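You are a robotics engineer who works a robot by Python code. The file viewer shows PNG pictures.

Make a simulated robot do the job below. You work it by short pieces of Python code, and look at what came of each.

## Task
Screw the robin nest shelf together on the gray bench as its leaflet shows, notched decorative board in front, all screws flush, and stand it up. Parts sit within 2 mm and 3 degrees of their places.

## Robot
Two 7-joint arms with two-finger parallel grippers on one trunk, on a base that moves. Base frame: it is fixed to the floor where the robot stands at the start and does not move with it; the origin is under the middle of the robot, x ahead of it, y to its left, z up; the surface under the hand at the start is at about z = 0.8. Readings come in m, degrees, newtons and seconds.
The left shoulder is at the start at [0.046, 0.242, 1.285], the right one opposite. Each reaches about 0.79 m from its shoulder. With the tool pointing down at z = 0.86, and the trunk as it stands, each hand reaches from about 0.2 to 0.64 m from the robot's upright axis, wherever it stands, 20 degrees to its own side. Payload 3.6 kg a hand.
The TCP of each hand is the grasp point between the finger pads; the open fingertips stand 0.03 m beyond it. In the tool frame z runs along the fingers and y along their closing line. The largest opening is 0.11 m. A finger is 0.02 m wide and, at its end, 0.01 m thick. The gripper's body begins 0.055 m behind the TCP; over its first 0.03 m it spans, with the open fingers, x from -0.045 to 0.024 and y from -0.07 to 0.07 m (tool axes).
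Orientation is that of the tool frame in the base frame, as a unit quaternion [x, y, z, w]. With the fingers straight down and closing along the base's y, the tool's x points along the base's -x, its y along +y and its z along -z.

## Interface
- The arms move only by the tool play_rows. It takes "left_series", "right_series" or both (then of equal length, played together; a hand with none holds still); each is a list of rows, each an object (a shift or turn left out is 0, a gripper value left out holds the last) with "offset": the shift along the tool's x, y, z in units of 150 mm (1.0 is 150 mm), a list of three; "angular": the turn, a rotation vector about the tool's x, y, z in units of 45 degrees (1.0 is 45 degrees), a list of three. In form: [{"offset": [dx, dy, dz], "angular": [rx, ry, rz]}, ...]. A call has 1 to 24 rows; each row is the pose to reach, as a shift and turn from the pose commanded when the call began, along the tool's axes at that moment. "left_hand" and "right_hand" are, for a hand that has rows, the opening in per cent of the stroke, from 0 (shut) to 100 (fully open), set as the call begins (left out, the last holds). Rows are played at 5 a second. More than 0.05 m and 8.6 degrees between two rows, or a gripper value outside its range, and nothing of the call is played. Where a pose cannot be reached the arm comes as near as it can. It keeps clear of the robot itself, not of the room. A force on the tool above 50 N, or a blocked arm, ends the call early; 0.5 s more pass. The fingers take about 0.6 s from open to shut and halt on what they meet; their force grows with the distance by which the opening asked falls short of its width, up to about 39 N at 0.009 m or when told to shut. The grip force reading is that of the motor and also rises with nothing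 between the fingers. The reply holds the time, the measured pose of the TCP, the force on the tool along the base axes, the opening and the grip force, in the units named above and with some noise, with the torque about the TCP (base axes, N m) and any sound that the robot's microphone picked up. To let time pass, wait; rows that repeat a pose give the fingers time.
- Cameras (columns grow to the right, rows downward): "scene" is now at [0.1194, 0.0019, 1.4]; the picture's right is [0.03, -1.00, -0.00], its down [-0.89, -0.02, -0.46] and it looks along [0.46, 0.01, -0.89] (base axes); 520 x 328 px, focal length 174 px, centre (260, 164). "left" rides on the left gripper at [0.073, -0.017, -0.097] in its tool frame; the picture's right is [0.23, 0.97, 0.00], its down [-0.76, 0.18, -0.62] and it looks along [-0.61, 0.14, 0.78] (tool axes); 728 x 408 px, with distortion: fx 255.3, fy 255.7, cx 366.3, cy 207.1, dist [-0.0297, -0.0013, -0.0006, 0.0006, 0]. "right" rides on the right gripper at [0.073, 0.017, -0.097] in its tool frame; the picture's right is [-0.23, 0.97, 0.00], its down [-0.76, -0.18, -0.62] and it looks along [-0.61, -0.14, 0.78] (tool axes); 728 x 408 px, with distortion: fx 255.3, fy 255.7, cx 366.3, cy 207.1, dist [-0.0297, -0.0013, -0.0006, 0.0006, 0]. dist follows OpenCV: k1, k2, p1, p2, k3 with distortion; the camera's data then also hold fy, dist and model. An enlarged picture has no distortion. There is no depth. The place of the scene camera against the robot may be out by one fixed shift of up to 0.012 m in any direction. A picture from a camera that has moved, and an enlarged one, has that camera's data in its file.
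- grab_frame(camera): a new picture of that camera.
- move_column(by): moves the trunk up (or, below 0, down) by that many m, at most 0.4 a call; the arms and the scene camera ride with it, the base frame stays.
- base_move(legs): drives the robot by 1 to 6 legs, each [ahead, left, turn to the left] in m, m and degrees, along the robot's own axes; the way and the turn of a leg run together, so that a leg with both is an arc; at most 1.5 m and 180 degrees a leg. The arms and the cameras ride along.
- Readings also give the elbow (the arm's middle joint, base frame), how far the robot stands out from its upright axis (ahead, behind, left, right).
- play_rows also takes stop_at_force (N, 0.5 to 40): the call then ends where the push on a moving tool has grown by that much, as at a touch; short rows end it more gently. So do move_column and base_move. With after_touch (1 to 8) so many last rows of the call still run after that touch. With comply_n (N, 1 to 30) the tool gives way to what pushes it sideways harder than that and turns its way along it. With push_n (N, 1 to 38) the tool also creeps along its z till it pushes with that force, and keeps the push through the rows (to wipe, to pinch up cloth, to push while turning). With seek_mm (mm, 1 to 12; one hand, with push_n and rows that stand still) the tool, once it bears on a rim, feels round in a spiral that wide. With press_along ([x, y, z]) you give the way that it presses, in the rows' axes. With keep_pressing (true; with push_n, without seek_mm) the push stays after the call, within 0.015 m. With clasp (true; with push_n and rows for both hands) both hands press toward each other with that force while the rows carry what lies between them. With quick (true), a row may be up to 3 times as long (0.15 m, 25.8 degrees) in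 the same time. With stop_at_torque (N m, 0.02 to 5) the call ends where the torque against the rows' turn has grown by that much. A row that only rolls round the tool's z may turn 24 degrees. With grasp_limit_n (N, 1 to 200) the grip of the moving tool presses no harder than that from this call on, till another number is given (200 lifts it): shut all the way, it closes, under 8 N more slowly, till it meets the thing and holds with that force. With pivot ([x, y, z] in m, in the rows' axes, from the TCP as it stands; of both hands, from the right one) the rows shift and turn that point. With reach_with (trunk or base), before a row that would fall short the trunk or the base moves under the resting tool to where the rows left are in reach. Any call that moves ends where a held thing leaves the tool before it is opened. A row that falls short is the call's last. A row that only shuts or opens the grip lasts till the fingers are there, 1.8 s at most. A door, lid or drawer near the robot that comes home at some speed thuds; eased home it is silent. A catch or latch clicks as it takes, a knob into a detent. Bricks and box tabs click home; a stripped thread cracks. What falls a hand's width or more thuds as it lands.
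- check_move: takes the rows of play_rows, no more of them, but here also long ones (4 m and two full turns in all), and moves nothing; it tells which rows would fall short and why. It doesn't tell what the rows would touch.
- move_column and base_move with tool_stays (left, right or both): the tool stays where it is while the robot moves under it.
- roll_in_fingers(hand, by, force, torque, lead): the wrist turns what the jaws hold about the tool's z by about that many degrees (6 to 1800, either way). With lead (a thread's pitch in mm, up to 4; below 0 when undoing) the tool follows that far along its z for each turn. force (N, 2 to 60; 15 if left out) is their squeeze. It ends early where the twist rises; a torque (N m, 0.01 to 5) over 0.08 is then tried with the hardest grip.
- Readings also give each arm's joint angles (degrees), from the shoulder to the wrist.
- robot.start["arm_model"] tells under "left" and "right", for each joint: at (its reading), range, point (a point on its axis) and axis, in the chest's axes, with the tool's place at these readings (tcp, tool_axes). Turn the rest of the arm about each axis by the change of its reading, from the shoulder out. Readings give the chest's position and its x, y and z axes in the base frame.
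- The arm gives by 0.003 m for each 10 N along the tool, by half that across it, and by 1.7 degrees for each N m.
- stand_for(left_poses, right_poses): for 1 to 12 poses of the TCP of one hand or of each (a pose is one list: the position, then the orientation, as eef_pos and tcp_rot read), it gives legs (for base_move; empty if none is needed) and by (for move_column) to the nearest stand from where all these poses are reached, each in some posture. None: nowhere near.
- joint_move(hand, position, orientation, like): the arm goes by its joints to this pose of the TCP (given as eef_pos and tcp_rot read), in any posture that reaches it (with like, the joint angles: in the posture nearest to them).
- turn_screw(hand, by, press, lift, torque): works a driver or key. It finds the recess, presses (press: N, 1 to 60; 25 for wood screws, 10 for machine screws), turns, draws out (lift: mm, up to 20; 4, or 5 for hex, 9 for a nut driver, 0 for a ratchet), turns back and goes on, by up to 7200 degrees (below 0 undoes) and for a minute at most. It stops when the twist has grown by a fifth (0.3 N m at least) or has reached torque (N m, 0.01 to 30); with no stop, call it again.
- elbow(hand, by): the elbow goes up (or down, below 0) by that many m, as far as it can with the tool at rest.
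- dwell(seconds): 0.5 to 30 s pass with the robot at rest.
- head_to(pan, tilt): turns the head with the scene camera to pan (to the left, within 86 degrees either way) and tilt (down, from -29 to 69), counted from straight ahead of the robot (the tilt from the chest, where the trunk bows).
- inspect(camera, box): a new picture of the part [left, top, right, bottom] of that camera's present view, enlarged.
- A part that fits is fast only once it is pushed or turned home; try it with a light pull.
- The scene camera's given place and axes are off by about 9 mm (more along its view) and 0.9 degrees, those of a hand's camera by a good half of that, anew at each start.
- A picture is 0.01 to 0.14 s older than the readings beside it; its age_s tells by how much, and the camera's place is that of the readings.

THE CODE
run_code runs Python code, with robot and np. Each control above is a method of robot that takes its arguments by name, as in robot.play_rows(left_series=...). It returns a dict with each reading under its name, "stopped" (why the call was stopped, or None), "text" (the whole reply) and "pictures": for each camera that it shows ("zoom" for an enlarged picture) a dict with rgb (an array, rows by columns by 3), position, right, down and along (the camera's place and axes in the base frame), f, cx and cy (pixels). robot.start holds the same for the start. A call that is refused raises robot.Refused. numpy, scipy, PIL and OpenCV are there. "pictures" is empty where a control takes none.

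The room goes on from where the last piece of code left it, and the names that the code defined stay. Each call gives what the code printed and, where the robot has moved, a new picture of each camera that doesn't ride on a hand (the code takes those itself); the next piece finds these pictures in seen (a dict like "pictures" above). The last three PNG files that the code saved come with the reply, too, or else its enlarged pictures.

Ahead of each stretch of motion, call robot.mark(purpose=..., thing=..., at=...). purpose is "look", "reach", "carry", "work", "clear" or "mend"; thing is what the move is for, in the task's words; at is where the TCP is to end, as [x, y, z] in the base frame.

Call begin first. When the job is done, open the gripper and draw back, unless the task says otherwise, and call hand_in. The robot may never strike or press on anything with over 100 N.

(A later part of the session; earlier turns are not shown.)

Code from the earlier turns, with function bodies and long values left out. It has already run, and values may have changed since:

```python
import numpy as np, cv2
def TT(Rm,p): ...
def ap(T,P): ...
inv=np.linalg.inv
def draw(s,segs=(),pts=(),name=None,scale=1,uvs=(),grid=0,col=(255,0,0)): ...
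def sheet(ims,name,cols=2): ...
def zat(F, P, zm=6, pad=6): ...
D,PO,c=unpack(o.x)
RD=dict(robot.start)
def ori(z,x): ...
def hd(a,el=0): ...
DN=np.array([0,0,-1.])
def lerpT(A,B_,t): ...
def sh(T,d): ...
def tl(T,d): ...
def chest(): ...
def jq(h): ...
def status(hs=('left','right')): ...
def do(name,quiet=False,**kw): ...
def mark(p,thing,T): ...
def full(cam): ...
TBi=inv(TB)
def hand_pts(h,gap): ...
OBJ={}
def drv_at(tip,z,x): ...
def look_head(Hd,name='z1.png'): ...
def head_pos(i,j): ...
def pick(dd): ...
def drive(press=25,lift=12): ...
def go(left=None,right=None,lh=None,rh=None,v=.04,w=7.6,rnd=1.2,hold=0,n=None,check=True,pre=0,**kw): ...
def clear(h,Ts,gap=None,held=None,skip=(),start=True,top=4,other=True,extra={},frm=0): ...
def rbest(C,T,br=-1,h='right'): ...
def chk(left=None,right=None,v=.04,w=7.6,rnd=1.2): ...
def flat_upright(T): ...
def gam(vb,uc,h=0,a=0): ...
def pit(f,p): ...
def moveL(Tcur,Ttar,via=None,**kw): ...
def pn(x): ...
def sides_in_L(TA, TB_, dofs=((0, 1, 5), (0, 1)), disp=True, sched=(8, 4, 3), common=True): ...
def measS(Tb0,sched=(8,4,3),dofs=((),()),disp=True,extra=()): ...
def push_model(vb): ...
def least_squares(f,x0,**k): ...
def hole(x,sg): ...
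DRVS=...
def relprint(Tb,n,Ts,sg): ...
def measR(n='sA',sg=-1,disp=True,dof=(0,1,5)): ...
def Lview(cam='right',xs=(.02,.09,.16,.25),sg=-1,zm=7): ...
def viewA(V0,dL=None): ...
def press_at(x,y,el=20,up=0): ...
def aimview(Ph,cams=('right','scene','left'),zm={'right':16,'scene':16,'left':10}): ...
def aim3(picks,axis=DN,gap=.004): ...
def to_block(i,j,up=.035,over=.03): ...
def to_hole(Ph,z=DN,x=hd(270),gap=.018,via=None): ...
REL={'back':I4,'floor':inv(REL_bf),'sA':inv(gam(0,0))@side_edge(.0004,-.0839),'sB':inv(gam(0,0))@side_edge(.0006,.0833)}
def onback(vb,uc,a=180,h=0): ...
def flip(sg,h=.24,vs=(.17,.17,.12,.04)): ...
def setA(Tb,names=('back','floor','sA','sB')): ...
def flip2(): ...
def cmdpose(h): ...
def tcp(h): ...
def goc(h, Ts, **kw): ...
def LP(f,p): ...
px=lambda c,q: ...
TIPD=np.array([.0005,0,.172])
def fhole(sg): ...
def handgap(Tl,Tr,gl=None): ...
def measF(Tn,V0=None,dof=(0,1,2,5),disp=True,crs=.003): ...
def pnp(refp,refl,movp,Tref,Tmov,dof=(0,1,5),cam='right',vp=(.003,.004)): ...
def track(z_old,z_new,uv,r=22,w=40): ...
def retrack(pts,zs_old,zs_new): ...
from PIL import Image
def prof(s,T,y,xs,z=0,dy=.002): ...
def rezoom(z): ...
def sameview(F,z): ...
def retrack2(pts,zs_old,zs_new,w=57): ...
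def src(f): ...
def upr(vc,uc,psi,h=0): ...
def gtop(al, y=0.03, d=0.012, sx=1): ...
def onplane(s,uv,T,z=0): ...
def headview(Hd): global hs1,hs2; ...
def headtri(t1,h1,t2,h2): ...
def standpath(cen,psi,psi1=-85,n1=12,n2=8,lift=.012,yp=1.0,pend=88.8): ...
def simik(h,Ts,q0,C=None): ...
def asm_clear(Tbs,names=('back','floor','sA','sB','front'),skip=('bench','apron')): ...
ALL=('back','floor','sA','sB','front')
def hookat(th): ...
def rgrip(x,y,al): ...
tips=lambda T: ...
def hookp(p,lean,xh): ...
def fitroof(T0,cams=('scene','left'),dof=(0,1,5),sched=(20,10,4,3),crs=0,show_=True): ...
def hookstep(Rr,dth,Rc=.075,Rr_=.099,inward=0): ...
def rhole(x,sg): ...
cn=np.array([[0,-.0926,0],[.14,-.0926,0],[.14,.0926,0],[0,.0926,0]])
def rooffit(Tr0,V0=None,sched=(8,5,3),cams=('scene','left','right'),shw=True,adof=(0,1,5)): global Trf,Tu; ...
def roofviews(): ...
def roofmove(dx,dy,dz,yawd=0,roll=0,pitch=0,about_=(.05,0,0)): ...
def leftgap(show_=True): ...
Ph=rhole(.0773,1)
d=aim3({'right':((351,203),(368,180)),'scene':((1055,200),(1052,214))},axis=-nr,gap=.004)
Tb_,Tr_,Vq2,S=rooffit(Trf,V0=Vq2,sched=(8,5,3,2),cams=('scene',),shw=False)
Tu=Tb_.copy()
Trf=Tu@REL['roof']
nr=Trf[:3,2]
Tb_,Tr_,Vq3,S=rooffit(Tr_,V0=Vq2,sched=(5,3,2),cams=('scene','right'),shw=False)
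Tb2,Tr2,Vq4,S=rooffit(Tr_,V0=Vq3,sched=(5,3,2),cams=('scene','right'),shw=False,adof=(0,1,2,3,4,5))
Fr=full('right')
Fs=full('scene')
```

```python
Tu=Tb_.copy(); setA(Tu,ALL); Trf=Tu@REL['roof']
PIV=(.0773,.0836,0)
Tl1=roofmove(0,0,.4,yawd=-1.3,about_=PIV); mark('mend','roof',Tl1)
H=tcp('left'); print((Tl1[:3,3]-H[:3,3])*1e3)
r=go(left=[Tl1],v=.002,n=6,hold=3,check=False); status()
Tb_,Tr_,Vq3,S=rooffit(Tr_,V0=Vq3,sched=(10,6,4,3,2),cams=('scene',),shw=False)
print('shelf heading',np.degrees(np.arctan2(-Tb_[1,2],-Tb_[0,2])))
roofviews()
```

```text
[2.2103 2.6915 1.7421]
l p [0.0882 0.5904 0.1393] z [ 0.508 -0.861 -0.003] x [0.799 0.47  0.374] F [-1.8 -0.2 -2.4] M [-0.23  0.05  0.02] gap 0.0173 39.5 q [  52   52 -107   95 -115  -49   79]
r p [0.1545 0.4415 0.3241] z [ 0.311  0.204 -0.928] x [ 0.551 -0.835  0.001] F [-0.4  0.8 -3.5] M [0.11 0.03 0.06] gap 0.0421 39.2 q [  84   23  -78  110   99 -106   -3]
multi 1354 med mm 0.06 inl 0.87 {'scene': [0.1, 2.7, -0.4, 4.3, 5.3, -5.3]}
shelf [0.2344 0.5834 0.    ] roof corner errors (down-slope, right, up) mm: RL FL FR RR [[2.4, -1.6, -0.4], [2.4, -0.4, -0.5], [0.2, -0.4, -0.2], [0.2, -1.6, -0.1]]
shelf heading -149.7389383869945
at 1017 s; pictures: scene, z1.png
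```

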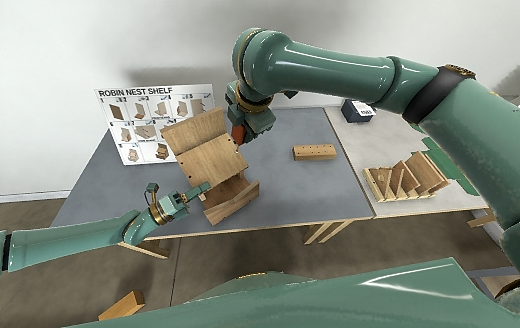

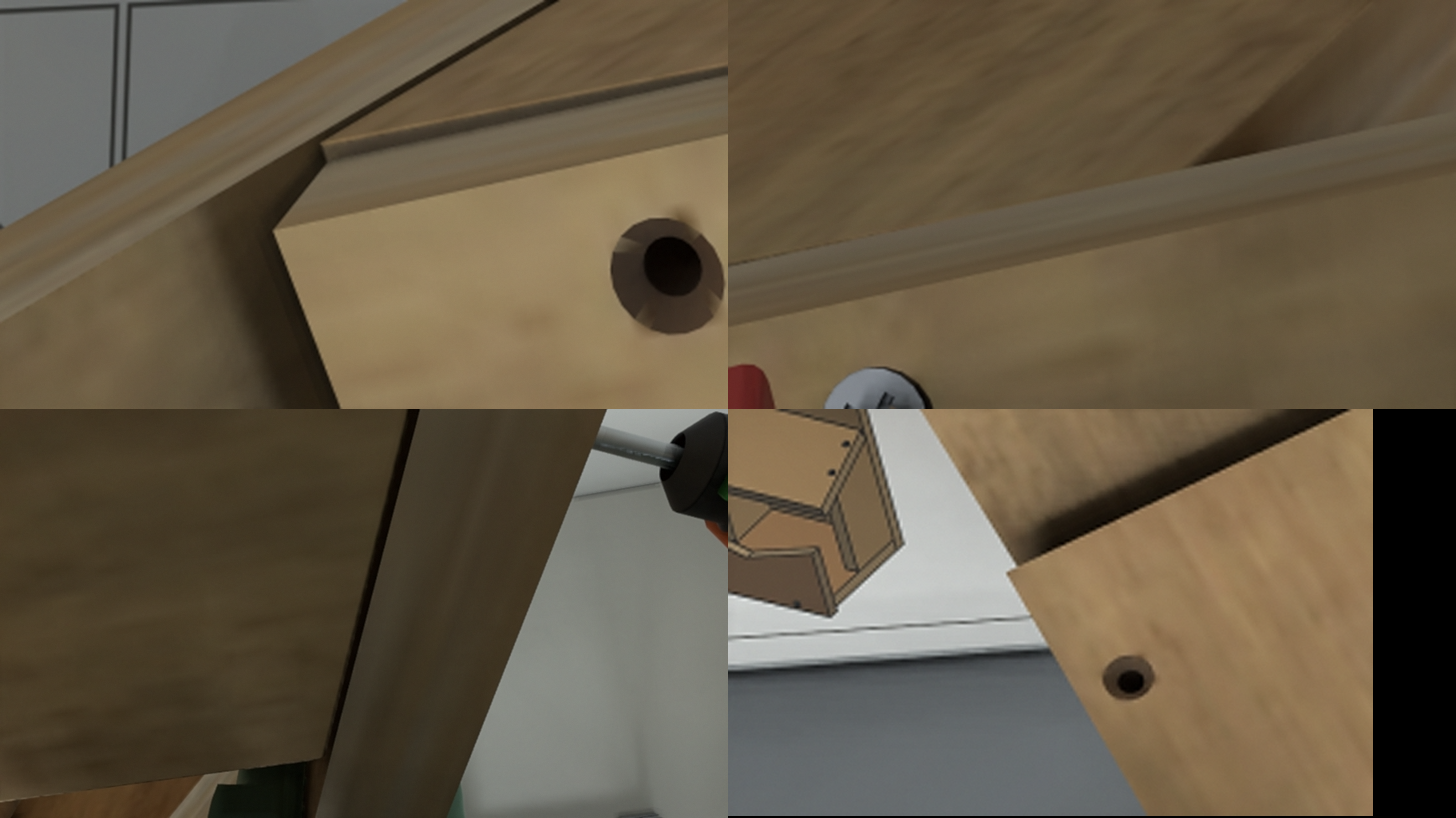

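```python
Tu=Tb_.copy(); setA(Tu,ALL); Trf=Tu@REL['roof']; ds=Trf[:3,0]; nr=Trf[:3,2]; rt=Trf[:3,1]; OBJ['roof']=Tr_
Rb=ori(-nr,rt); print('tool y . ds',Rb[:,1]@ds)
hp=hand_pts('right',.042); f=hp['fing']
for z in (-.04,-.02,-.01,0,.01,.02,.029): 
    m=np.abs(f[:,2]-z)<.004
    if m.any(): print(z,np.abs(f[m,1]).max().round(4))
def brace(y,back=.031,zc=.017):
    Pe=ap(Tu,[D['bH'],y,.0174]); return TT(Rb,Pe-ds*back+nr*zc)
for y in (-.07,-.05,-.03): print(y,rbest(chest(),brace(y)),rbest(chest(),sh(brace(y,.05),nr*.17)))
Tr0=tcp('right'); Bq=brace(-.06,.05)
b1=sh(Tr0,nr*.04+rt*.01); 
tipT=lambda p:drv_at(p,-nr,rt)
b2=tipT(ap(Tu,[.27,.135,-.045])); b3=tipT(ap(Tu,[.275,.115,.05])); b4=tipT(ap(Tu,[.23,.03,.085]))
PB=[b1,b2,b3,b4,Bq]
DH={'drv':DRVS['drv'],'bit':DRVS['bit'][:15]}
clear('right',PB,held=DH,top=6,frm=.08); print(chk(None,PB))
b2=tipT(ap(Tu,[.30,.02,-.04])); b3=tipT(ap(Tu,[.315,-.04,.035])); b4=sh(Bq,nr*.09)
PB2=[b1,b2,b3,b4,Bq]
clear('right',PB2,held=DH,top=6,frm=.08); print(chk(None,PB2))
```

```text
tool y . ds 1.0000000000000002
0 0.031
0.01 0.031
0.02 0.031
0.029 0.031
-0.07 none L=0.596 [116, -20, -91, 47, 126, -98, -19] m3
-0.05 none L=0.591 [115, -16, -90, 50, 125, -98, -19] m7
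-0.03 none L=0.586 [115, -13, -91, 53, 125, -97, -21] m10
clear r ['fing-back 18@1.00', 'bit-back 21@0.49', 'drv-back 24@0.82', 'bit-roof 38@0.10', 'bit-sB1 55@0.10', 'bit-sB 64@0.10']
right hand would fall short: row 13, 14 (row 13: joint 2 at its end (1 is at the shoulder); short by 0.029 m and 0.0 degrees; no clear posture reaches the last pose from here; it does with the base 0.1 m ahead and 0.0 to the left; it does with the tool turned by [10.0, -28.0, 0.0] degrees about the base axes; with reach_with the robot looks for a place from which the rows are in reach)
clear r ['fing-back 18@1.00', 'bit-back 24@0.56', 'drv-back 29@1.00', 'bit-roof 39@0.10', 'bit-sB1 56@0.10', 'bit-sB 65@0.10']
right hand would fall short: row 12, 13, 14 (row 12: joint 2 at its end (1 is at the shoulder); short by 0.033 m and 0.0 degrees; no clear posture reaches the last pose from here; it does with the base 0.1 m ahead and 0.0 to the left; it does with the tool turned by [10.0, -28.0, 0.0] degrees about the base axes; with reach_with the robot looks for a place from which the rows are in reach)
at 1017 s; pictures: scene
```

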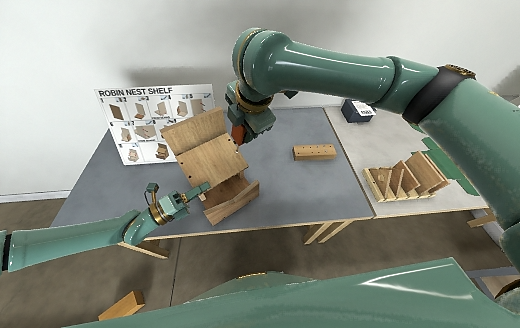

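```python
fw=-Tu[:3,2]
def leanR(a): return ori(-(np.cos(np.radians(a))*np.array([0,0,1.])+np.sin(np.radians(a))*fw),rt)
def brace(y,back=.031,zc=.017,a=38):
    Rm=leanR(a); Pe=ap(Tu,[D['bH'],y,.0174]); return TT(Rm,Pe-Rm[:,1]*back-Rm[:,2]*zc)
def tipT(p,a): Rm=leanR(a); return TT(Rm,np.array(p)-Rm@TIPD)
for y in (-.07,-.05): print(y,rbest(chest(),brace(y)),rbest(chest(),brace(y,.04)))
Bq=brace(-.06,.039)
b2=tipT(ap(Tu,[.29,.04,-.05]),27); b3=tipT(ap(Tu,[.312,-.02,.022]),36); b4=tl(brace(-.05,.042),[0,0,-.085])
PB2=[b1,b2,b3,b4,Bq]
clear('right',PB2,held=DH,top=8,frm=.08); print(chk(None,PB2))
Q=simik('right',[Tr0]+PB2,jq('right')); print(Q.min(0).round(0),Q.max(0).round(0),Q[-1].round(0))
```

```text
-0.07 [89, -15, -90, 62, 76, -77, -11] m8 [90, -16, -90, 59, 77, -77, -13] m7
-0.05 [89, -11, -90, 65, 77, -77, -12] m12 [90, -13, -90, 62, 78, -76, -14] m10
clear r ['fing-back 8@0.97', 'bit-back 17@0.54', 'drv-back 18@1.00', 'bit-roof 32@0.09', 'bit-sB1 49@0.09', 'bit-sB 56@0.09', 'body-back 62@1.00', 'bit-sB2 77@0.09']
every row is in reach
[  84.  -14.  -82.   61.   72. -111.  -15.] [100.  26. -76. 113. 112. -82.   9.] [ 84. -14. -82.  61.  72. -82. -15.]
at 1017 s; pictures: scene
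```

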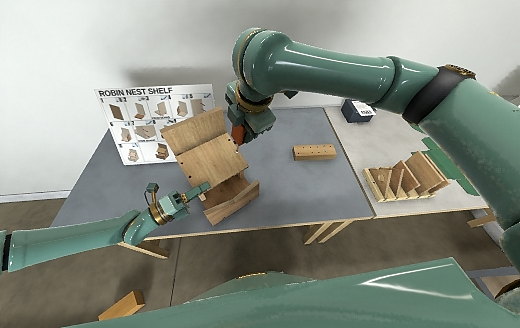

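```python
Bq=brace(-.06,.041,.02); b4=tl(brace(-.05,.045),[0,0,-.085]); PB2=[b1,b2,b3,b4,Bq]
assert clear('right',PB2,held=DH,top=3,frm=.08)>.007
mark('mend','back board',brace(-.06,.031,.02))
go(right=PB2,v=.03); status()
Fr=full('right'); Fs=full('scene'); Pe=ap(Tu,[D['bH'],-.06,.0174])
sheet([Fr.rgb,draw(zat(Fs,[Pe],zm=7),scale=1.24),zat(Fr,[Pe],zm=3).rgb,full('left').rgb],'z1.png')
```

```text
clear r ['fing-back 10@0.97', 'bit-back 18@0.54', 'drv-back 20@0.97']
l p [0.0883 0.5904 0.1394] z [ 0.508 -0.861 -0.004] x [0.8   0.47  0.374] F [-0.7  1.  -3.5] M [-0.2   0.03  0.02] gap 0.0173 39.3 q [  52   52 -107   95 -115  -49   79]
r p [0.2355 0.6553 0.3265] z [ 0.535  0.302 -0.789] x [ 0.502 -0.865  0.009] F [ 0.4 -0.6 -3.8] M [-0.    0.01 -0.02] gap 0.0421 38.4 q [ 85 -15 -81  60  72 -83 -15]
at 1021 s; pictures: scene, z1.png
```

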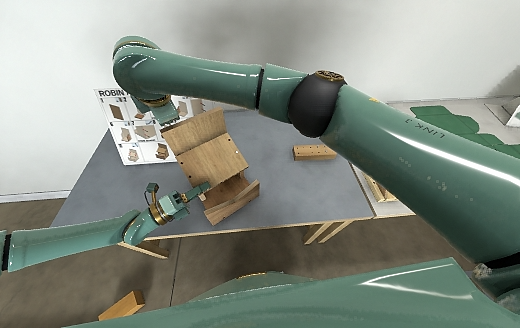

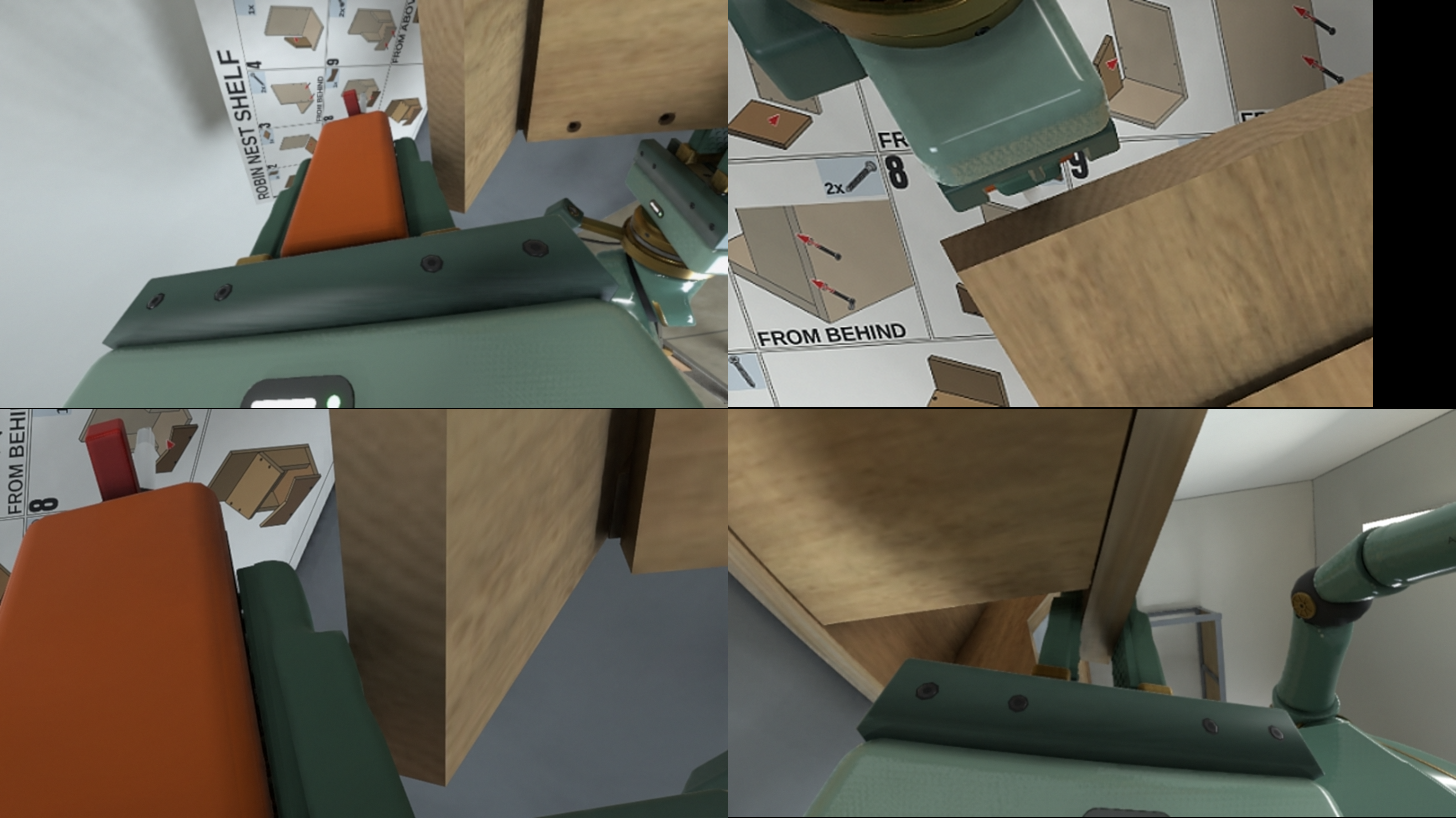

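```python
Fr=full('right'); gapP=ap(Trf,[.003,-.085,.005]); g0=zat(Fr,[gapP],zm=10)
Tq=tl(tcp('right'),[0,.015,0]); H=tcp('right'); mark('mend','back board',Tq)
r=go(right=[Tq],v=.003,n=8,check=False,stop_at_force=3); status(); print((inv(H)@tcp('right'))[:3,3].round(4))
Fr=full('right'); sheet([g0.rgb,zat(Fr,[gapP],zm=10).rgb,zat(Fr,[Pe],zm=4).rgb],'z1.png')
```

```text
[play_rows] t=1022.4 STOP: stopped in row 6 (right hand): the force on the tool changed by as much as was asked; the commanded pose now lies on the row's line, as far along as the tool got stopped in row 6 (right hand): the force on the tool changed by as much as was asked; the commanded pose now lies on the row's line, as far along as the tool got
l p [0.0881 0.5902 0.1393] z [ 0.508 -0.861 -0.003] x [0.799 0.47  0.374] F [ 1.4  1.2 -2.7] M [-0.03 -0.01  0.06] gap 0.0173 39.5 q [  52   52 -106   96 -115  -49   79]
r p [0.2309 0.6512 0.3231] z [ 0.534  0.303 -0.79 ] x [ 0.502 -0.865  0.007] F [-0.3  1.3 -3.2] M [-0.01  0.06 -0.05] gap 0.0421 38.6 q [ 84 -14 -82  62  72 -84 -14]
[ 0.0011  0.0069 -0.001 ]
at 1022 s; pictures: scene, z1.png
```

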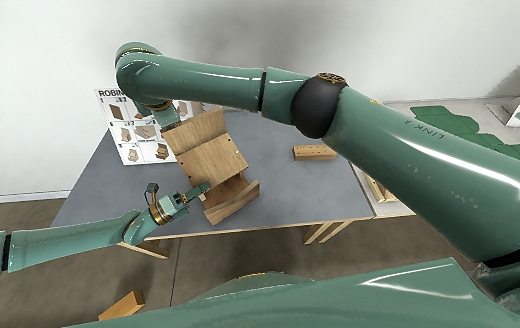

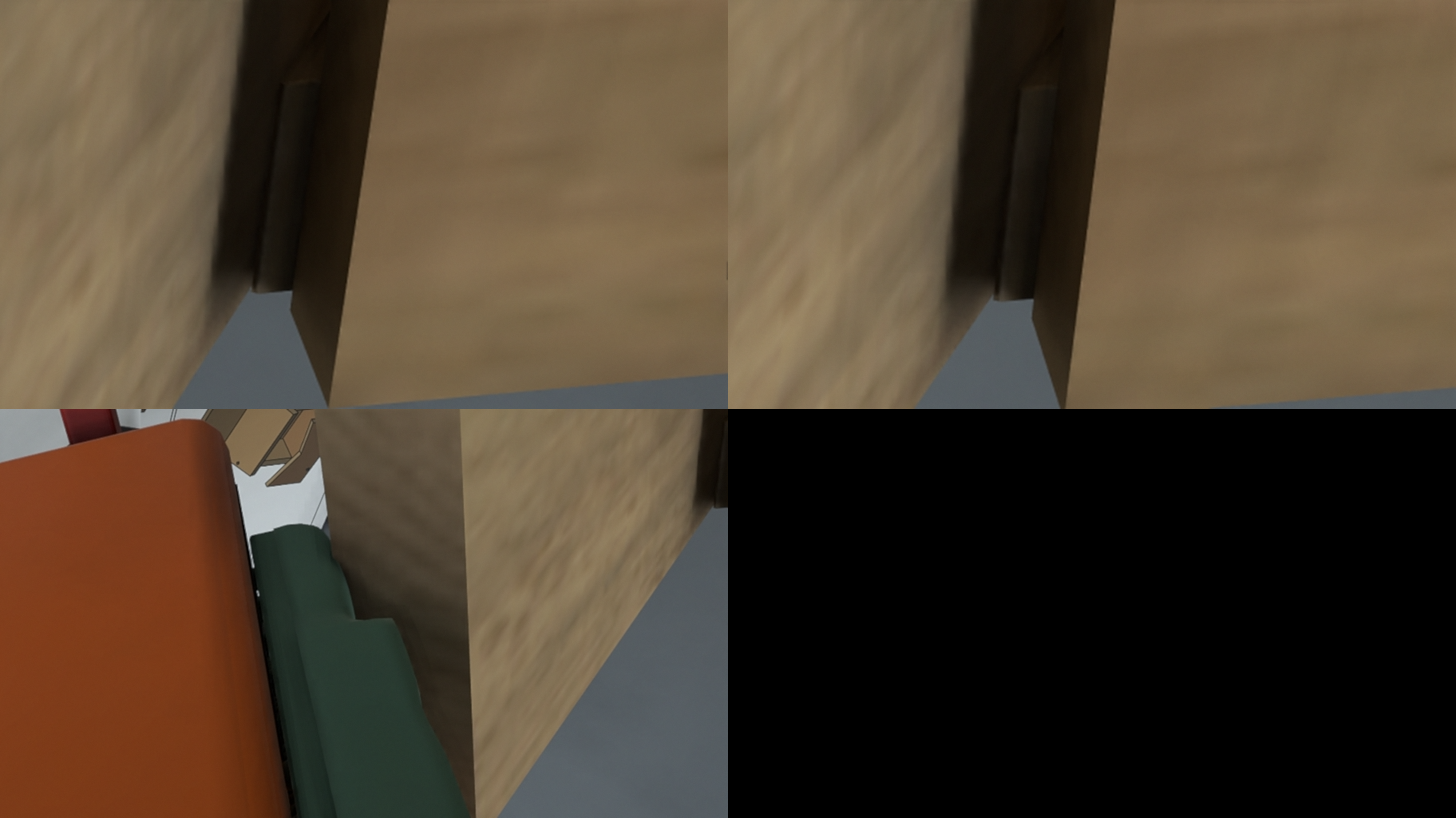

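```python
GI=[]
def squeeze(dl,dr,yw,dz=0):
    Tl1=roofmove(-dl,0,dz,yawd=yw,about_=(.127,-.078,0)); Tq=tl(tcp('right'),[0,dr*1e-3,0]); mark('mend','roof',Tl1)
    r=go(left=[Tl1],right=[Tq],v=.002,n=4,hold=3,check=False); status()
    FL_=TBi[:3,:3]@RD['left_wrist_force']-[0,0,-1.9]; ML_=TBi[:3,:3]@RD['left_moment']; r_=tcp('left')[:3,3]-ap(Trf,PIV)
    print('left force in roof axes',(Trf[:3,:3].T@FL_).round(1),'torque on roof about screw %.2f'%(-(np.cross(r_,FL_)+ML_-[.07,.17,0])@nr))
    Fr=full('right'); GI.append(zat(Fr,[gapP],zm=10).rgb); sheet(GI[-3:]+[zat(Fr,[Pe],zm=4).rgb],'z1.png')
GI.append(g0.rgb)
squeeze(2.2,1.8,-.5)
```

```text
l p [0.0883 0.5929 0.1418] z [ 0.502 -0.865 -0.004] x [0.803 0.464 0.374] F [-4.4 -1.  -4.4] M [-0.13 -0.    0.03] gap 0.0173 39.2 q [  52   52 -107   95 -116  -49   80]
r p [0.2318 0.6525 0.3212] z [ 0.537  0.304 -0.787] x [ 0.501 -0.865  0.008] F [ 4.3  1.9 -0.3] M [ 0.02 -0.04  0.  ] gap 0.0421 39.3 q [ 84 -14 -82  63  71 -83 -14]
left force in roof axes [ 4.9 -1.3 -0.7] torque on roof about screw -0.87
at 1024 s; pictures: scene, z1.png
```

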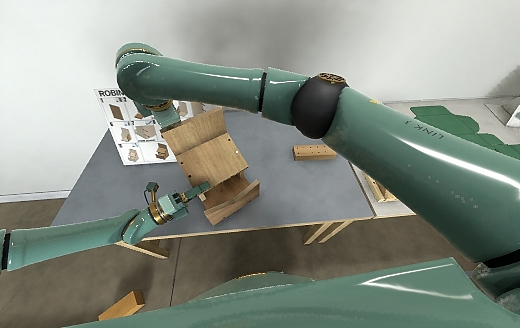

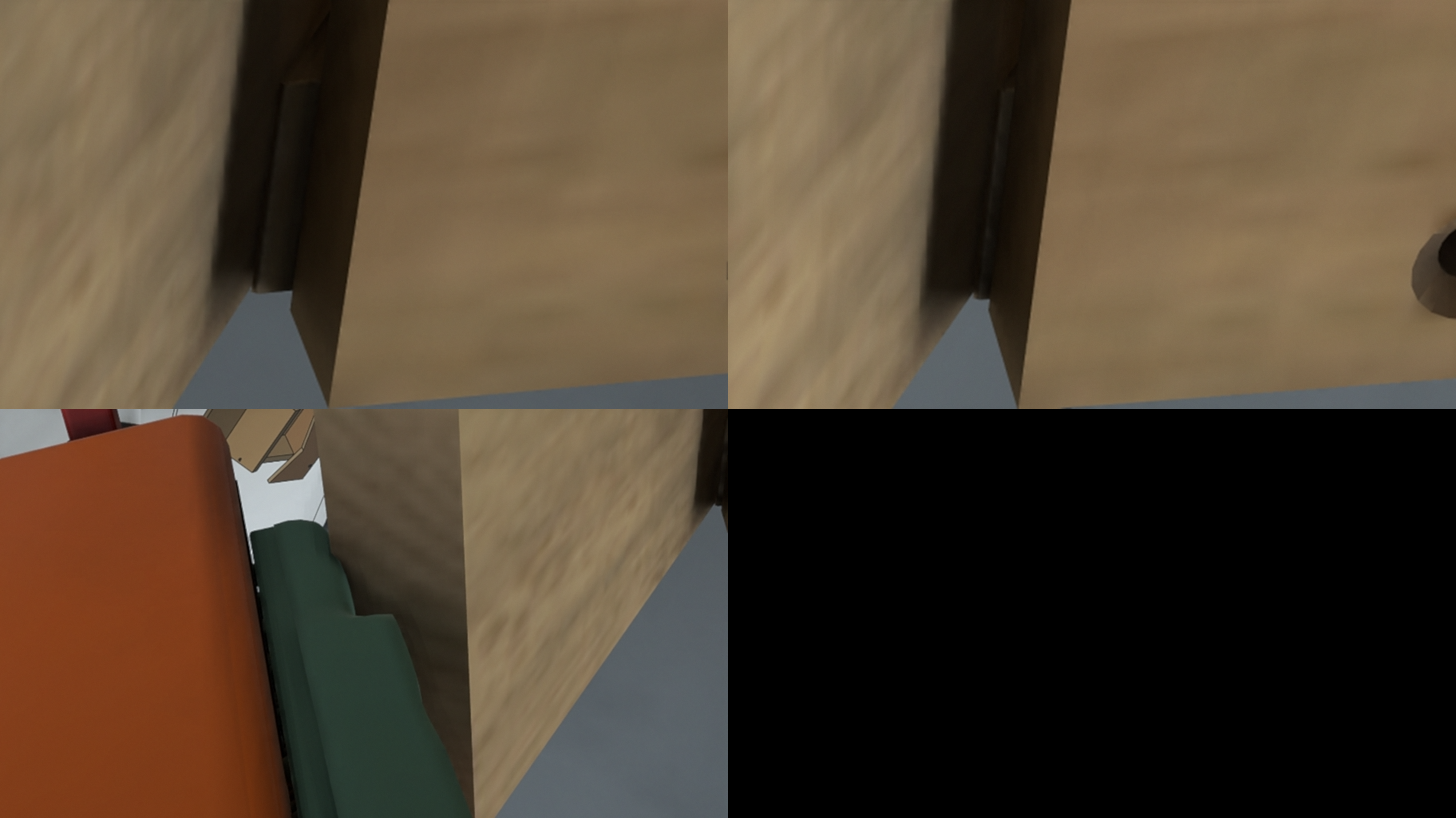

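```python
squeeze(1.3,.6,-.3,dz=-.4)
Tb_,Tr_,Vq3,S=rooffit(Trf,V0=Vq3,sched=(10,6,4,3,2),cams=('scene',),shw=False)
Fr=full('right'); sheet([GI[-2],GI[-1],zat(Fr,[rhole(.0275,-1)],zm=10).rgb,zat(Fr,[ap(Trf,[.003,0,.005])],zm=8).rgb],'z1.png')
```

```text
l p [0.0903 0.5921 0.1414] z [ 0.5   -0.866 -0.005] x [0.804 0.462 0.374] F [-4.1 -0.3 -2.8] M [-0.14 -0.01 -0.03] gap 0.0173 39.5 q [  53   52 -107   95 -116  -49   80]
r p [0.2316 0.6524 0.3211] z [ 0.538  0.304 -0.787] x [ 0.501 -0.865  0.008] F [4.7 1.8 0.8] M [ 0.02 -0.08  0.02] gap 0.0421 38.6 q [ 84 -14 -82  63  71 -83 -14]
left force in roof axes [ 3.8 -1.9  0.5] torque on roof about screw -0.60
multi 1537 med mm 0.06 inl 0.84 {'scene': [0.4, 1.4, -0.1, 3.2, 4.8, -3.4]}
shelf [0.2353 0.5833 0.    ] roof corner errors (down-slope, right, up) mm: RL FL FR RR [[0.2, -0.6, -0.3], [0.2, -0.7, -0.5], [0.4, -0.7, -0.2], [0.4, -0.6, 0.0]]
at 1025 s; pictures: scene, z1.png
```

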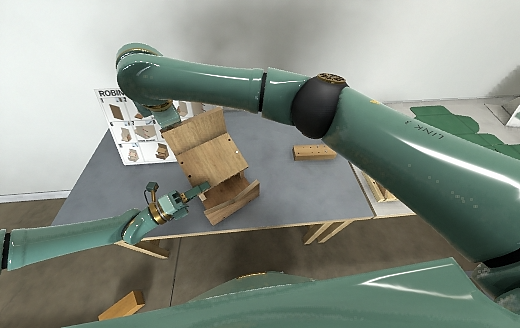

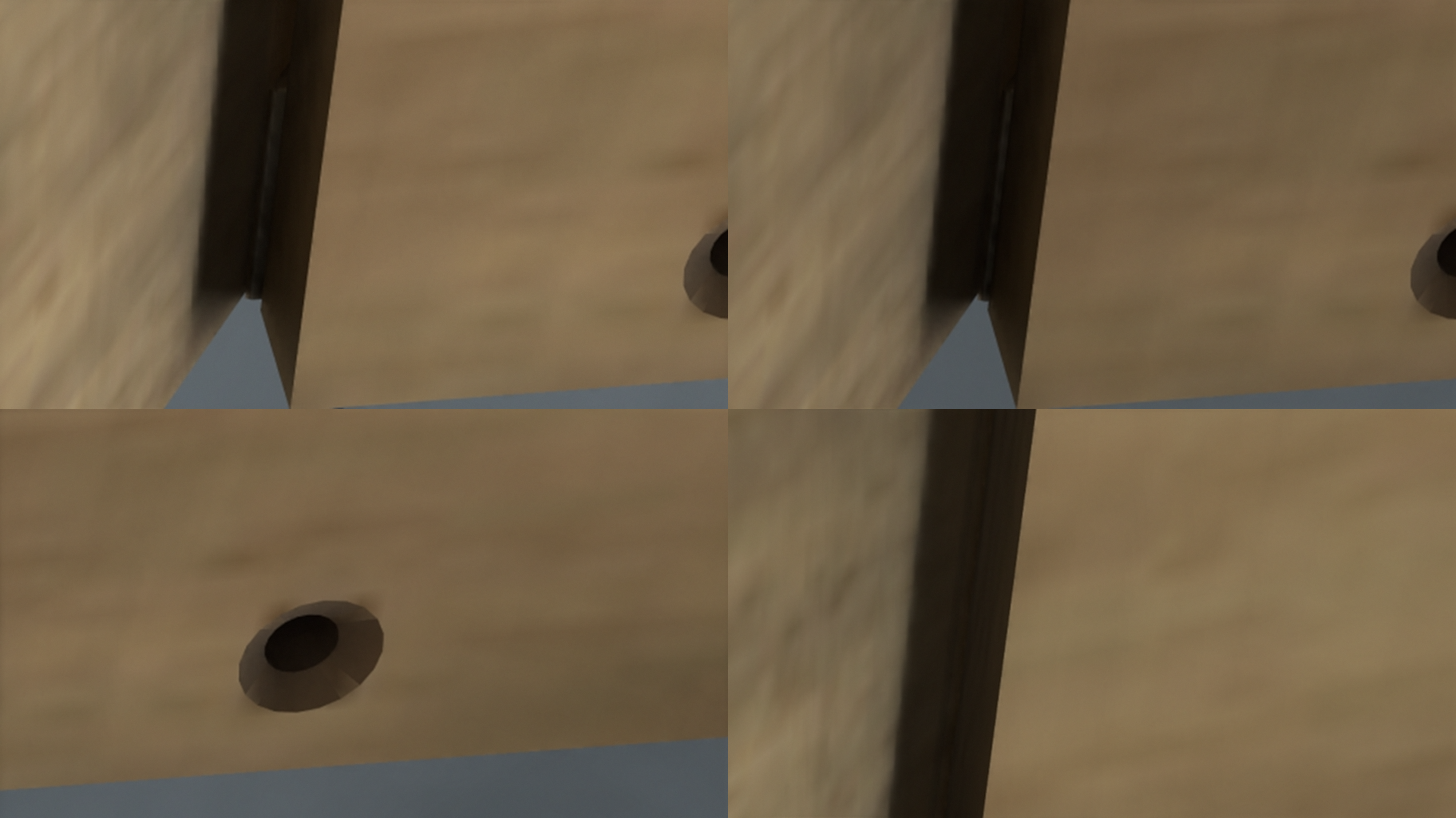

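```python
Tu=Tb_.copy(); setA(Tu,ALL); Trf=Tu@REL['roof']; ds=Trf[:3,0]; nr=Trf[:3,2]; rt=Trf[:3,1]; OBJ['roof']=Trf
H=tcp('right'); e1=tl(H,[0,-.012,0])
Tl1=sh(roofmove(.5,0,0),[0,0,-.0016])
mark('clear','back board',e1)
go(left=[Tl1],right=[e1],v=.004,n=4,hold=2,check=False); status()
Fr=full('right'); GI.append(zat(Fr,[gapP],zm=10).rgb)
Tb_,Tr_,Vq3,S=rooffit(Trf,V0=Vq3,sched=(10,6,4,3,2),cams=('scene',),shw=False)
sheet(GI[-2:],'z1.png'); leftgap(False)
Hd=head_pos(1,2)+[.001,-.002,0]; Tp=drv_at(Hd+[0,0,.024],DN,hd(270))
e2=sh(tl(e1,[0,-.004,-.08]),rt*.03); e3=lerpT(e2,Tp,.35); e3[:3,3]=[.26,.42,.41]
PB=[e2,e3,sh(Tp,[0,0,.05]),Tp]
print(clear('right',PB,held=DH,top=6,frm=.03)); print(chk(None,PB))
```

```text
l p [0.0908 0.5921 0.1413] z [ 0.5   -0.866 -0.004] x [0.804 0.462 0.373] F [-2.8  0.2 -0.4] M [-0.18  0.05 -0.05] gap 0.0173 38.7 q [  53   52 -107   95 -116  -50   81]
r p [0.2374 0.6559 0.3284] z [ 0.534  0.302 -0.79 ] x [ 0.501 -0.865  0.008] F [ 0.8  0.7 -3.5] M [-0.03  0.03 -0.04] gap 0.0421 39.0 q [ 85 -16 -81  59  72 -83 -16]
multi 1522 med mm 0.06 inl 0.83 {'scene': [0.8, 1.0, 0.2, 2.4, 3.9, -2.7]}
shelf [0.2359 0.5833 0.    ] roof corner errors (down-slope, right, up) mm: RL FL FR RR [[0.3, -0.5, -0.6], [0.3, -0.6, -0.7], [0.3, -0.6, -0.4], [0.3, -0.5, -0.3]]
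x 40 side top 1.00 roof bottom 2.40 roof top 20.60 gap 1.40 (by top 2.20)
x 60 side top 1.50 roof bottom 2.40 roof top 20.50 gap 0.90 (by top 1.60)
x 80 side top 1.40 roof bottom 2.30 roof top 20.50 gap 0.90 (by top 1.70)
x 97 side top 1.40 roof bottom 2.30 roof top 20.50 gap 0.90 (by top 1.70)
clear r ['bit-back 7@0.33', 'fing-back 19@0.04', 'drv-back 24@0.04', 'bit-block 34@1.00', 'bit-bench 69@1.00', 'bit-roof 77@0.35']
0.006996644563515656
every row is in reach
at 1027 s; pictures: scene, z1.png
```

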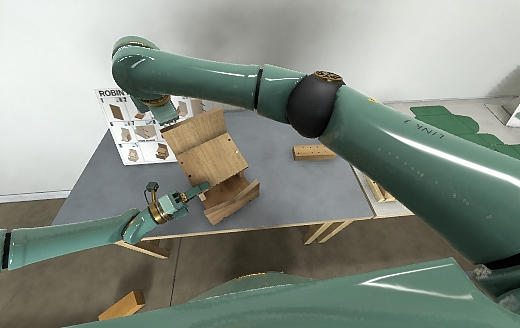

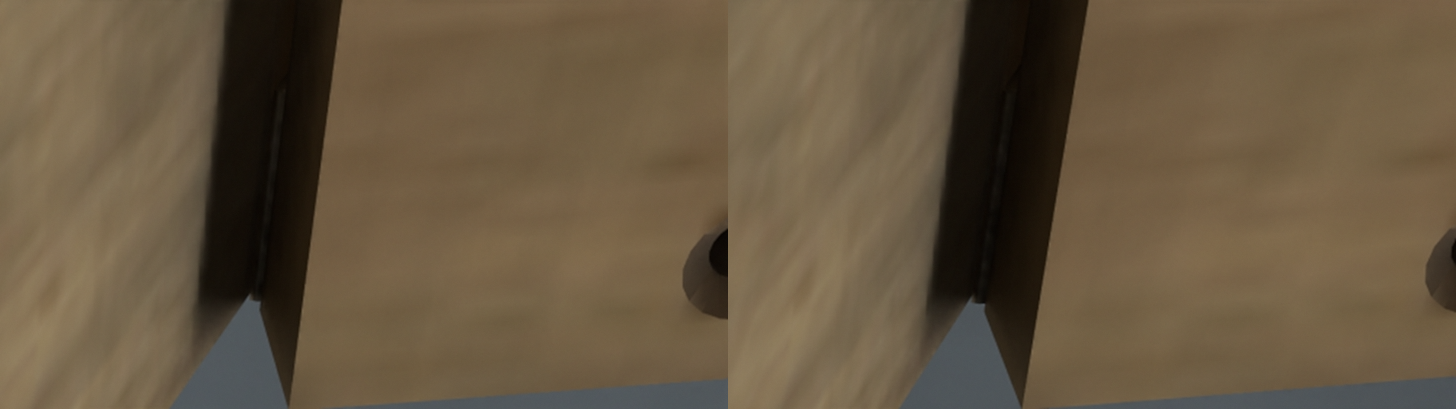

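```python
e2=sh(tl(e1,[0,-.004,-.085]),rt*.03); e25=sh(tl(e1,[0,-.004,-.10]),rt*.15); e3=lerpT(e2,Tp,.5); e3[:3,3]=[.285,.36,.39]
PB=[e2,e25,e3,sh(Tp,[0,0,.05]),Tp]
d=clear('right',PB,held=DH,top=6,frm=.03); assert d>.012
Tl1=sh(tcp('left'),[-.0002,0,-.002])
mark('reach','screw',Tp)
go(left=[Tl1],right=PB,v=.035); status(); leftgap(False)
dd,q=look_head(Hd); headview(Hd)
```

```text
clear r ['fing-back 19@0.04', 'drv-back 24@0.04', 'bit-block 34@1.00', 'bit-back 36@0.36', 'bit-bench 69@1.00', 'body-back 87@0.04']
l p [0.0895 0.5918 0.1398] z [ 0.503 -0.864  0.   ] x [0.802 0.466 0.374] F [-3.1  2.1  5.8] M [-0.2   0.05  0.  ] gap 0.0173 39.4 q [  52   52 -107   94 -116  -50   81]
r p [0.3166 0.1293 0.2351] z [ 0.005  0.006 -1.   ] x [ 0.007 -1.    -0.006] F [ 0.6  0.2 -2.9] M [ 0.02 -0.03  0.01] gap 0.0421 39.4 q [  79   34  -73   51  110 -108  -37]
x 40 side top -0.60 roof bottom 1.00 roof top 19.80 gap 1.60 (by top 3.00)
x 60 side top 1.00 roof bottom 4.10 roof top 22.50 gap 3.10 (by top 4.10)
x 80 side top 1.00 roof bottom 1.40 roof top 19.70 gap 0.40 (by top 1.30)
x 97 side top 0.90 roof bottom 1.40 roof top 19.70 gap 0.50 (by top 1.40)
head [0.314  0.1309 0.0426] q 1.00 tip-head mm [ 1.8  0.7 21.3]
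pred [338. 257.] [390. 158.] [1099.  192.] [1080.  275.]
at 1033 s; pictures: scene, z1.png
```

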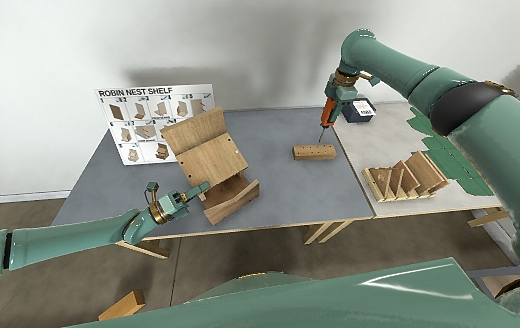

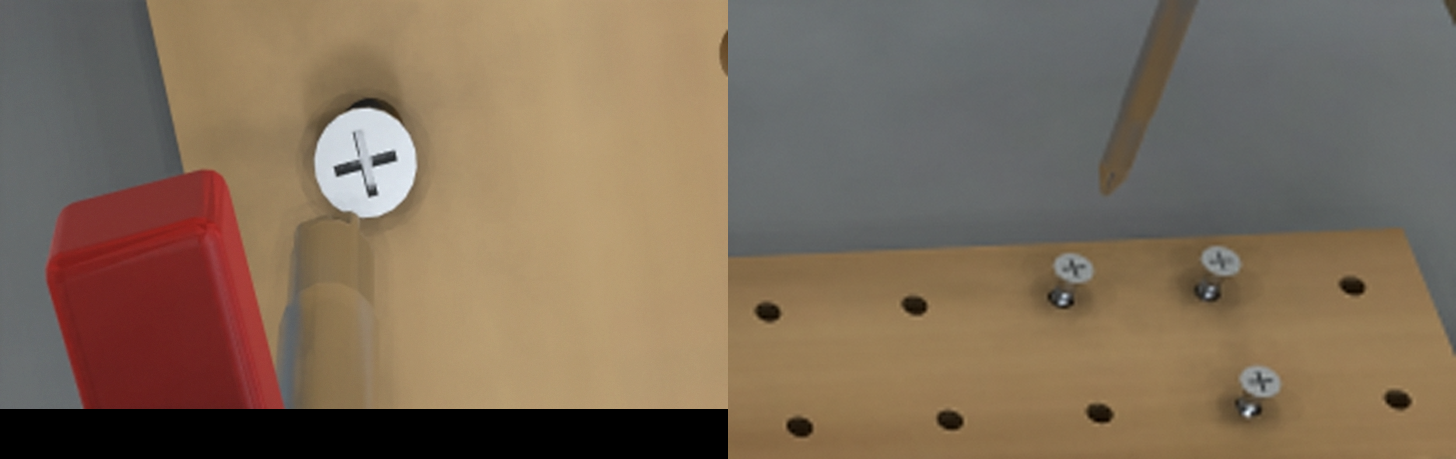

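```python
dd=headtri((334,236),(365,163),(1106,194),(1073,268)); pick(dd); status(['left'])
```

```text
tip-head [ 1.5 -0.9 20.5] [0.12, 0.12] [0.36, 0.36] tip in tool [0.002  0.0001 0.1724]
[turn_screw] t=1089.8   turned: 0.0
moved [ 2.2 -2.  32.4] roll -0 t 56
r p [0.3167 0.1284 0.2542] z [-0.001  0.016 -1.   ] x [ 0.008 -1.    -0.016] F [ 0.1  0.1 -3. ] M [-0.01 -0.    0.01] gap 0.0421 38.7 q [  80   34  -70   51  111 -112  -36]
l p [0.0916 0.591  0.1379] z [ 0.497 -0.868  0.   ] x [0.805 0.461 0.374] F [-0.8 -0.8  3.1] M [-0.38  0.12 -0.22] gap 0.0173 39.2 q [  52   51 -107   94 -116  -50   81]
at 1090 s; pictures: scene, z1.png
```

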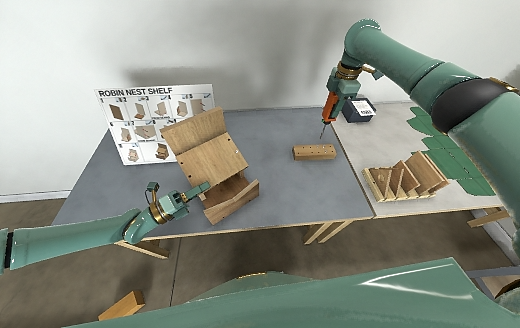

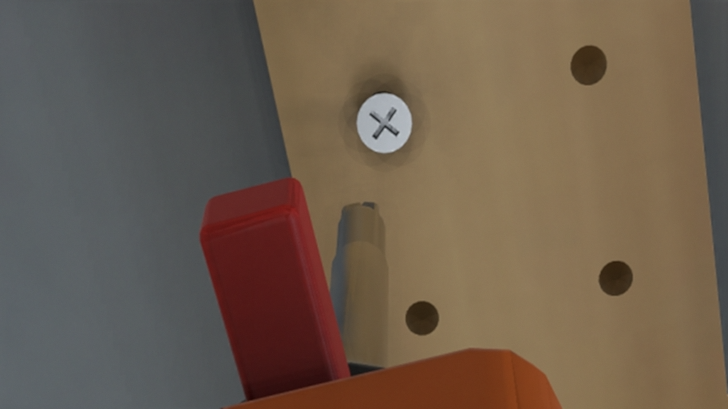

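```python
print(RD.get('text','')[-900:] if isinstance(RD,dict) else '')
headview(Hd)
Tb_,Tr_,Vq3,S=rooffit(Trf,V0=Vq3,sched=(10,6,4,3,2),cams=('scene',),shw=False)
```

```text
time_s: 0.0
left_eef_pos: [0.4117, 0.0083, 1.1296]
left_tcp_rot: [-0.001, 1.0, 0.0, -0.001]
left_wrist_force: [-0.3, 0.0, -0.3]
left_moment: [0.0, -0.03, 0.01]
left_finger_gap: 0.1101
left_finger_force: 0.0
left_joint angles: [109.1, 13.6, -101.2, 98.9, 132.7, -96.6, 112.1]
left_elbow: [0.3453, 0.2871, 1.3625]
right_eef_pos: [0.204, -0.561, 1.0659]
right_tcp_rot: [0.0, 1.0, -0.001, 0.0]
right_wrist_force: [0.5, -0.6, 0.0]
right_moment: [-0.03, -0.04, 0.03]
right_finger_gap: 0.11
right_finger_force: 0.1
right_joint angles: [73.8, 7.8, 84.6, 118.6, 53.9, 135.3, 6.2]
right_elbow: [0.3326, -0.315, 1.18]
trunk travel left (down, up): [-0.4, 0.363]
robot x, y, heading: [0.0007, -0.0007, 0.0]
stands out: [0.468, 0.28, 0.345, 0.631]
chest position: [0.0264, 0.0001, 1.2866]
chest axes: [[0.9973, 0.0, -0.0733], [0.0, 1.0, 0.0002], [0.0733, -0.0002, 0.9973]]
head pan, tilt: [1.6, 62.7]
pred [345. 299.] [384. 126.] [1112.  149.] [1068.  299.]
multi 1449 med mm 0.07 inl 0.90 {'scene': [1.5, 1.7, 0.0, 2.7, 2.4, -1.3]}
shelf [0.2369 0.5836 0.    ] roof corner errors (down-slope, right, up) mm: RL FL FR RR [[2.6, -1.6, -0.9], [2.6, -0.3, -1.0], [0.3, -0.3, -0.2], [0.3, -1.6, 0.0]]
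at 1090 s; pictures: z1.png
```

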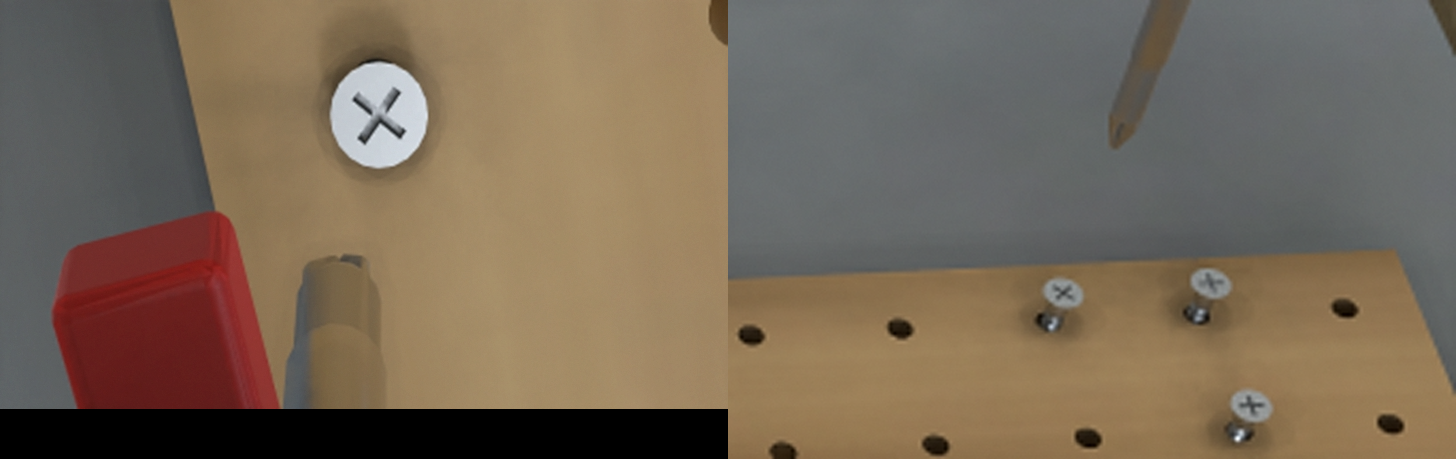

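```python
dd=headtri((344,277),(379,115),(1116,148),(1063,293))
Tq=tcp('right'); Tq2=TT(ori(DN,hd(270)),Tq[:3,3]); tipn=ap(Tq2,[.002,0,.172])-ap(Tq,[.002,0,.172])
Tq2=sh(Tq2,-dd-tipn+[0,0,.007]); mark('mend','screw',Tq2)
go(right=[Tq2],v=.015,n=6,check=False); status(['right'])
headview(Hd)
```

```text
tip-head [ 2.2  0.6 39.2] [0.4, 0.4] [0.95, 0.95] tip in tool [ 0.0016 -0.      0.1723]
r p [0.3154 0.1306 0.2201] z [ 0.001 -0.005 -1.   ] x [ 0.003 -1.     0.005] F [-0.2  0.1 -3.1] M [-0.01  0.02 -0.03] gap 0.0421 38.7 q [  76   33  -70   51  106 -108  -37]
pred [352. 221.] [377. 193.] [1095.  218.] [1091.  242.]
at 1091 s; pictures: scene, z1.png
```

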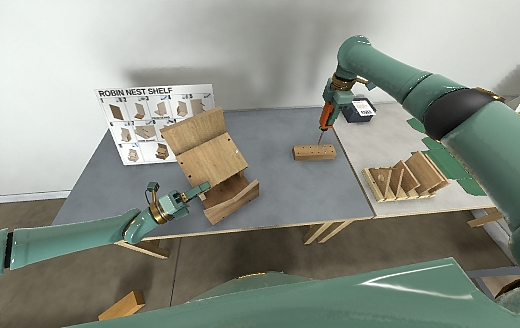

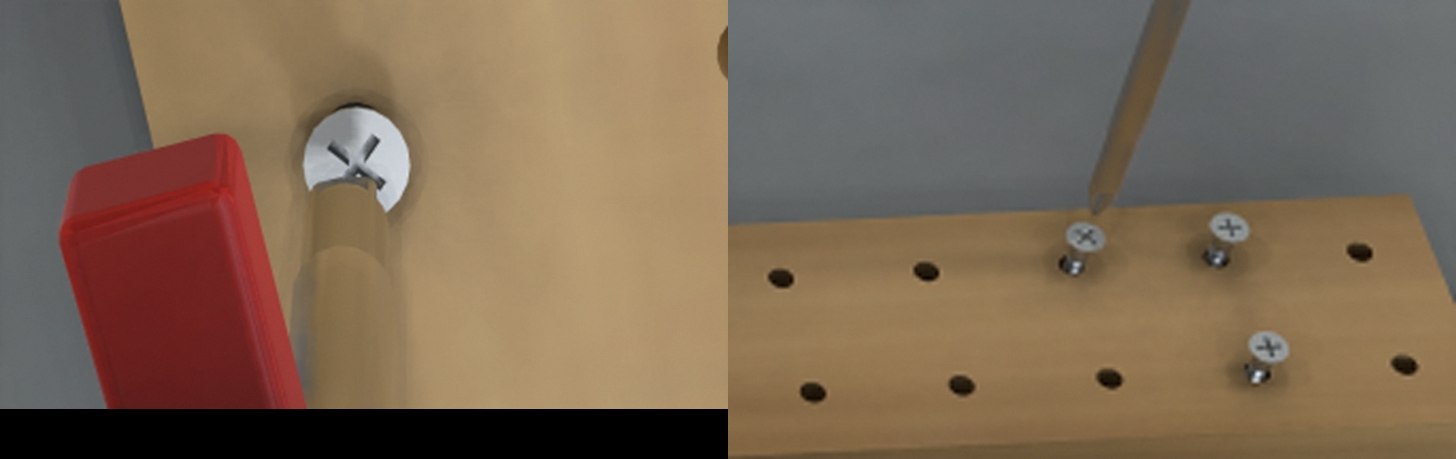

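```python
dd=headtri((348,199),(357,161),(1096,213),(1085,236))
T0=tcp('right'); t0=RD['time_s']; mark('work','screw',tl(T0,[0,0,-.013]))
r=do('turn_screw',hand='right',by=360,press=6,lift=20); status(); print('moved',((tcp('right')[:3,3]-T0[:3,3])*1e3).round(1),'t',RD['time_s']-t0)
print([l for l in r['text'].split('\n') if not l.startswith(('left_','right_','chest','robot','trunk','stands','head'))])
Fr=full('right'); Fs=full('scene'); P=ap(tcp('right'),[0,0,.185]); sheet([zat(Fr,[P],zm=8).rgb,draw(zat(Fs,[P],zm=12),scale=1.24)],'z1.png')
Tb_,Tr_,Vq3,S=rooffit(Tr_,V0=Vq3,sched=(10,6,4,3,2),cams=('scene',),shw=False); print('heading',np.degrees(np.arctan2(-Tb_[1,2],-Tb_[0,2])))
```

```text
tip-head [0.3 0.2 7.2] [0.81, 0.81] [1.42, 1.42] tip in tool [ 0.0015 -0.0005  0.1719]
[turn_screw] t=1128.1   turned: 0.0
l p [0.0914 0.5911 0.1375] z [ 0.497 -0.868  0.   ] x [0.805 0.461 0.374] F [-4.1 -0.5  3.9] M [-0.1   0.23  0.07] gap 0.0173 39.0 q [  52   51 -107   94 -116  -50   81]
r p [0.314  0.1279 0.2326] z [ 0.009  0.006 -1.   ] x [-0.912 -0.411 -0.011] F [-0.5 -0.3 -2.8] M [-0.01  0.01  0.02] gap 0.0421 39.9 q [  78   34  -72   52  109 -108   29]
moved [-1.4 -2.6 12.4] t 36.799999999999955
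['time_s: 1128.1', 'turned: 0.0']
multi 1455 med mm 0.07 inl 0.91 {'scene': [1.2, 1.2, 0.1, 1.7, 2.9, -1.3]}
shelf [0.2374 0.5842 0.    ] roof corner errors (down-slope, right, up) mm: RL FL FR RR [[6.4, -3.1, -1.2], [6.3, 0.4, -1.3], [0.0, 0.3, -0.3], [0.1, -3.2, -0.3]]
heading -150.04917463245647
at 1128 s; pictures: scene, z1.png
```

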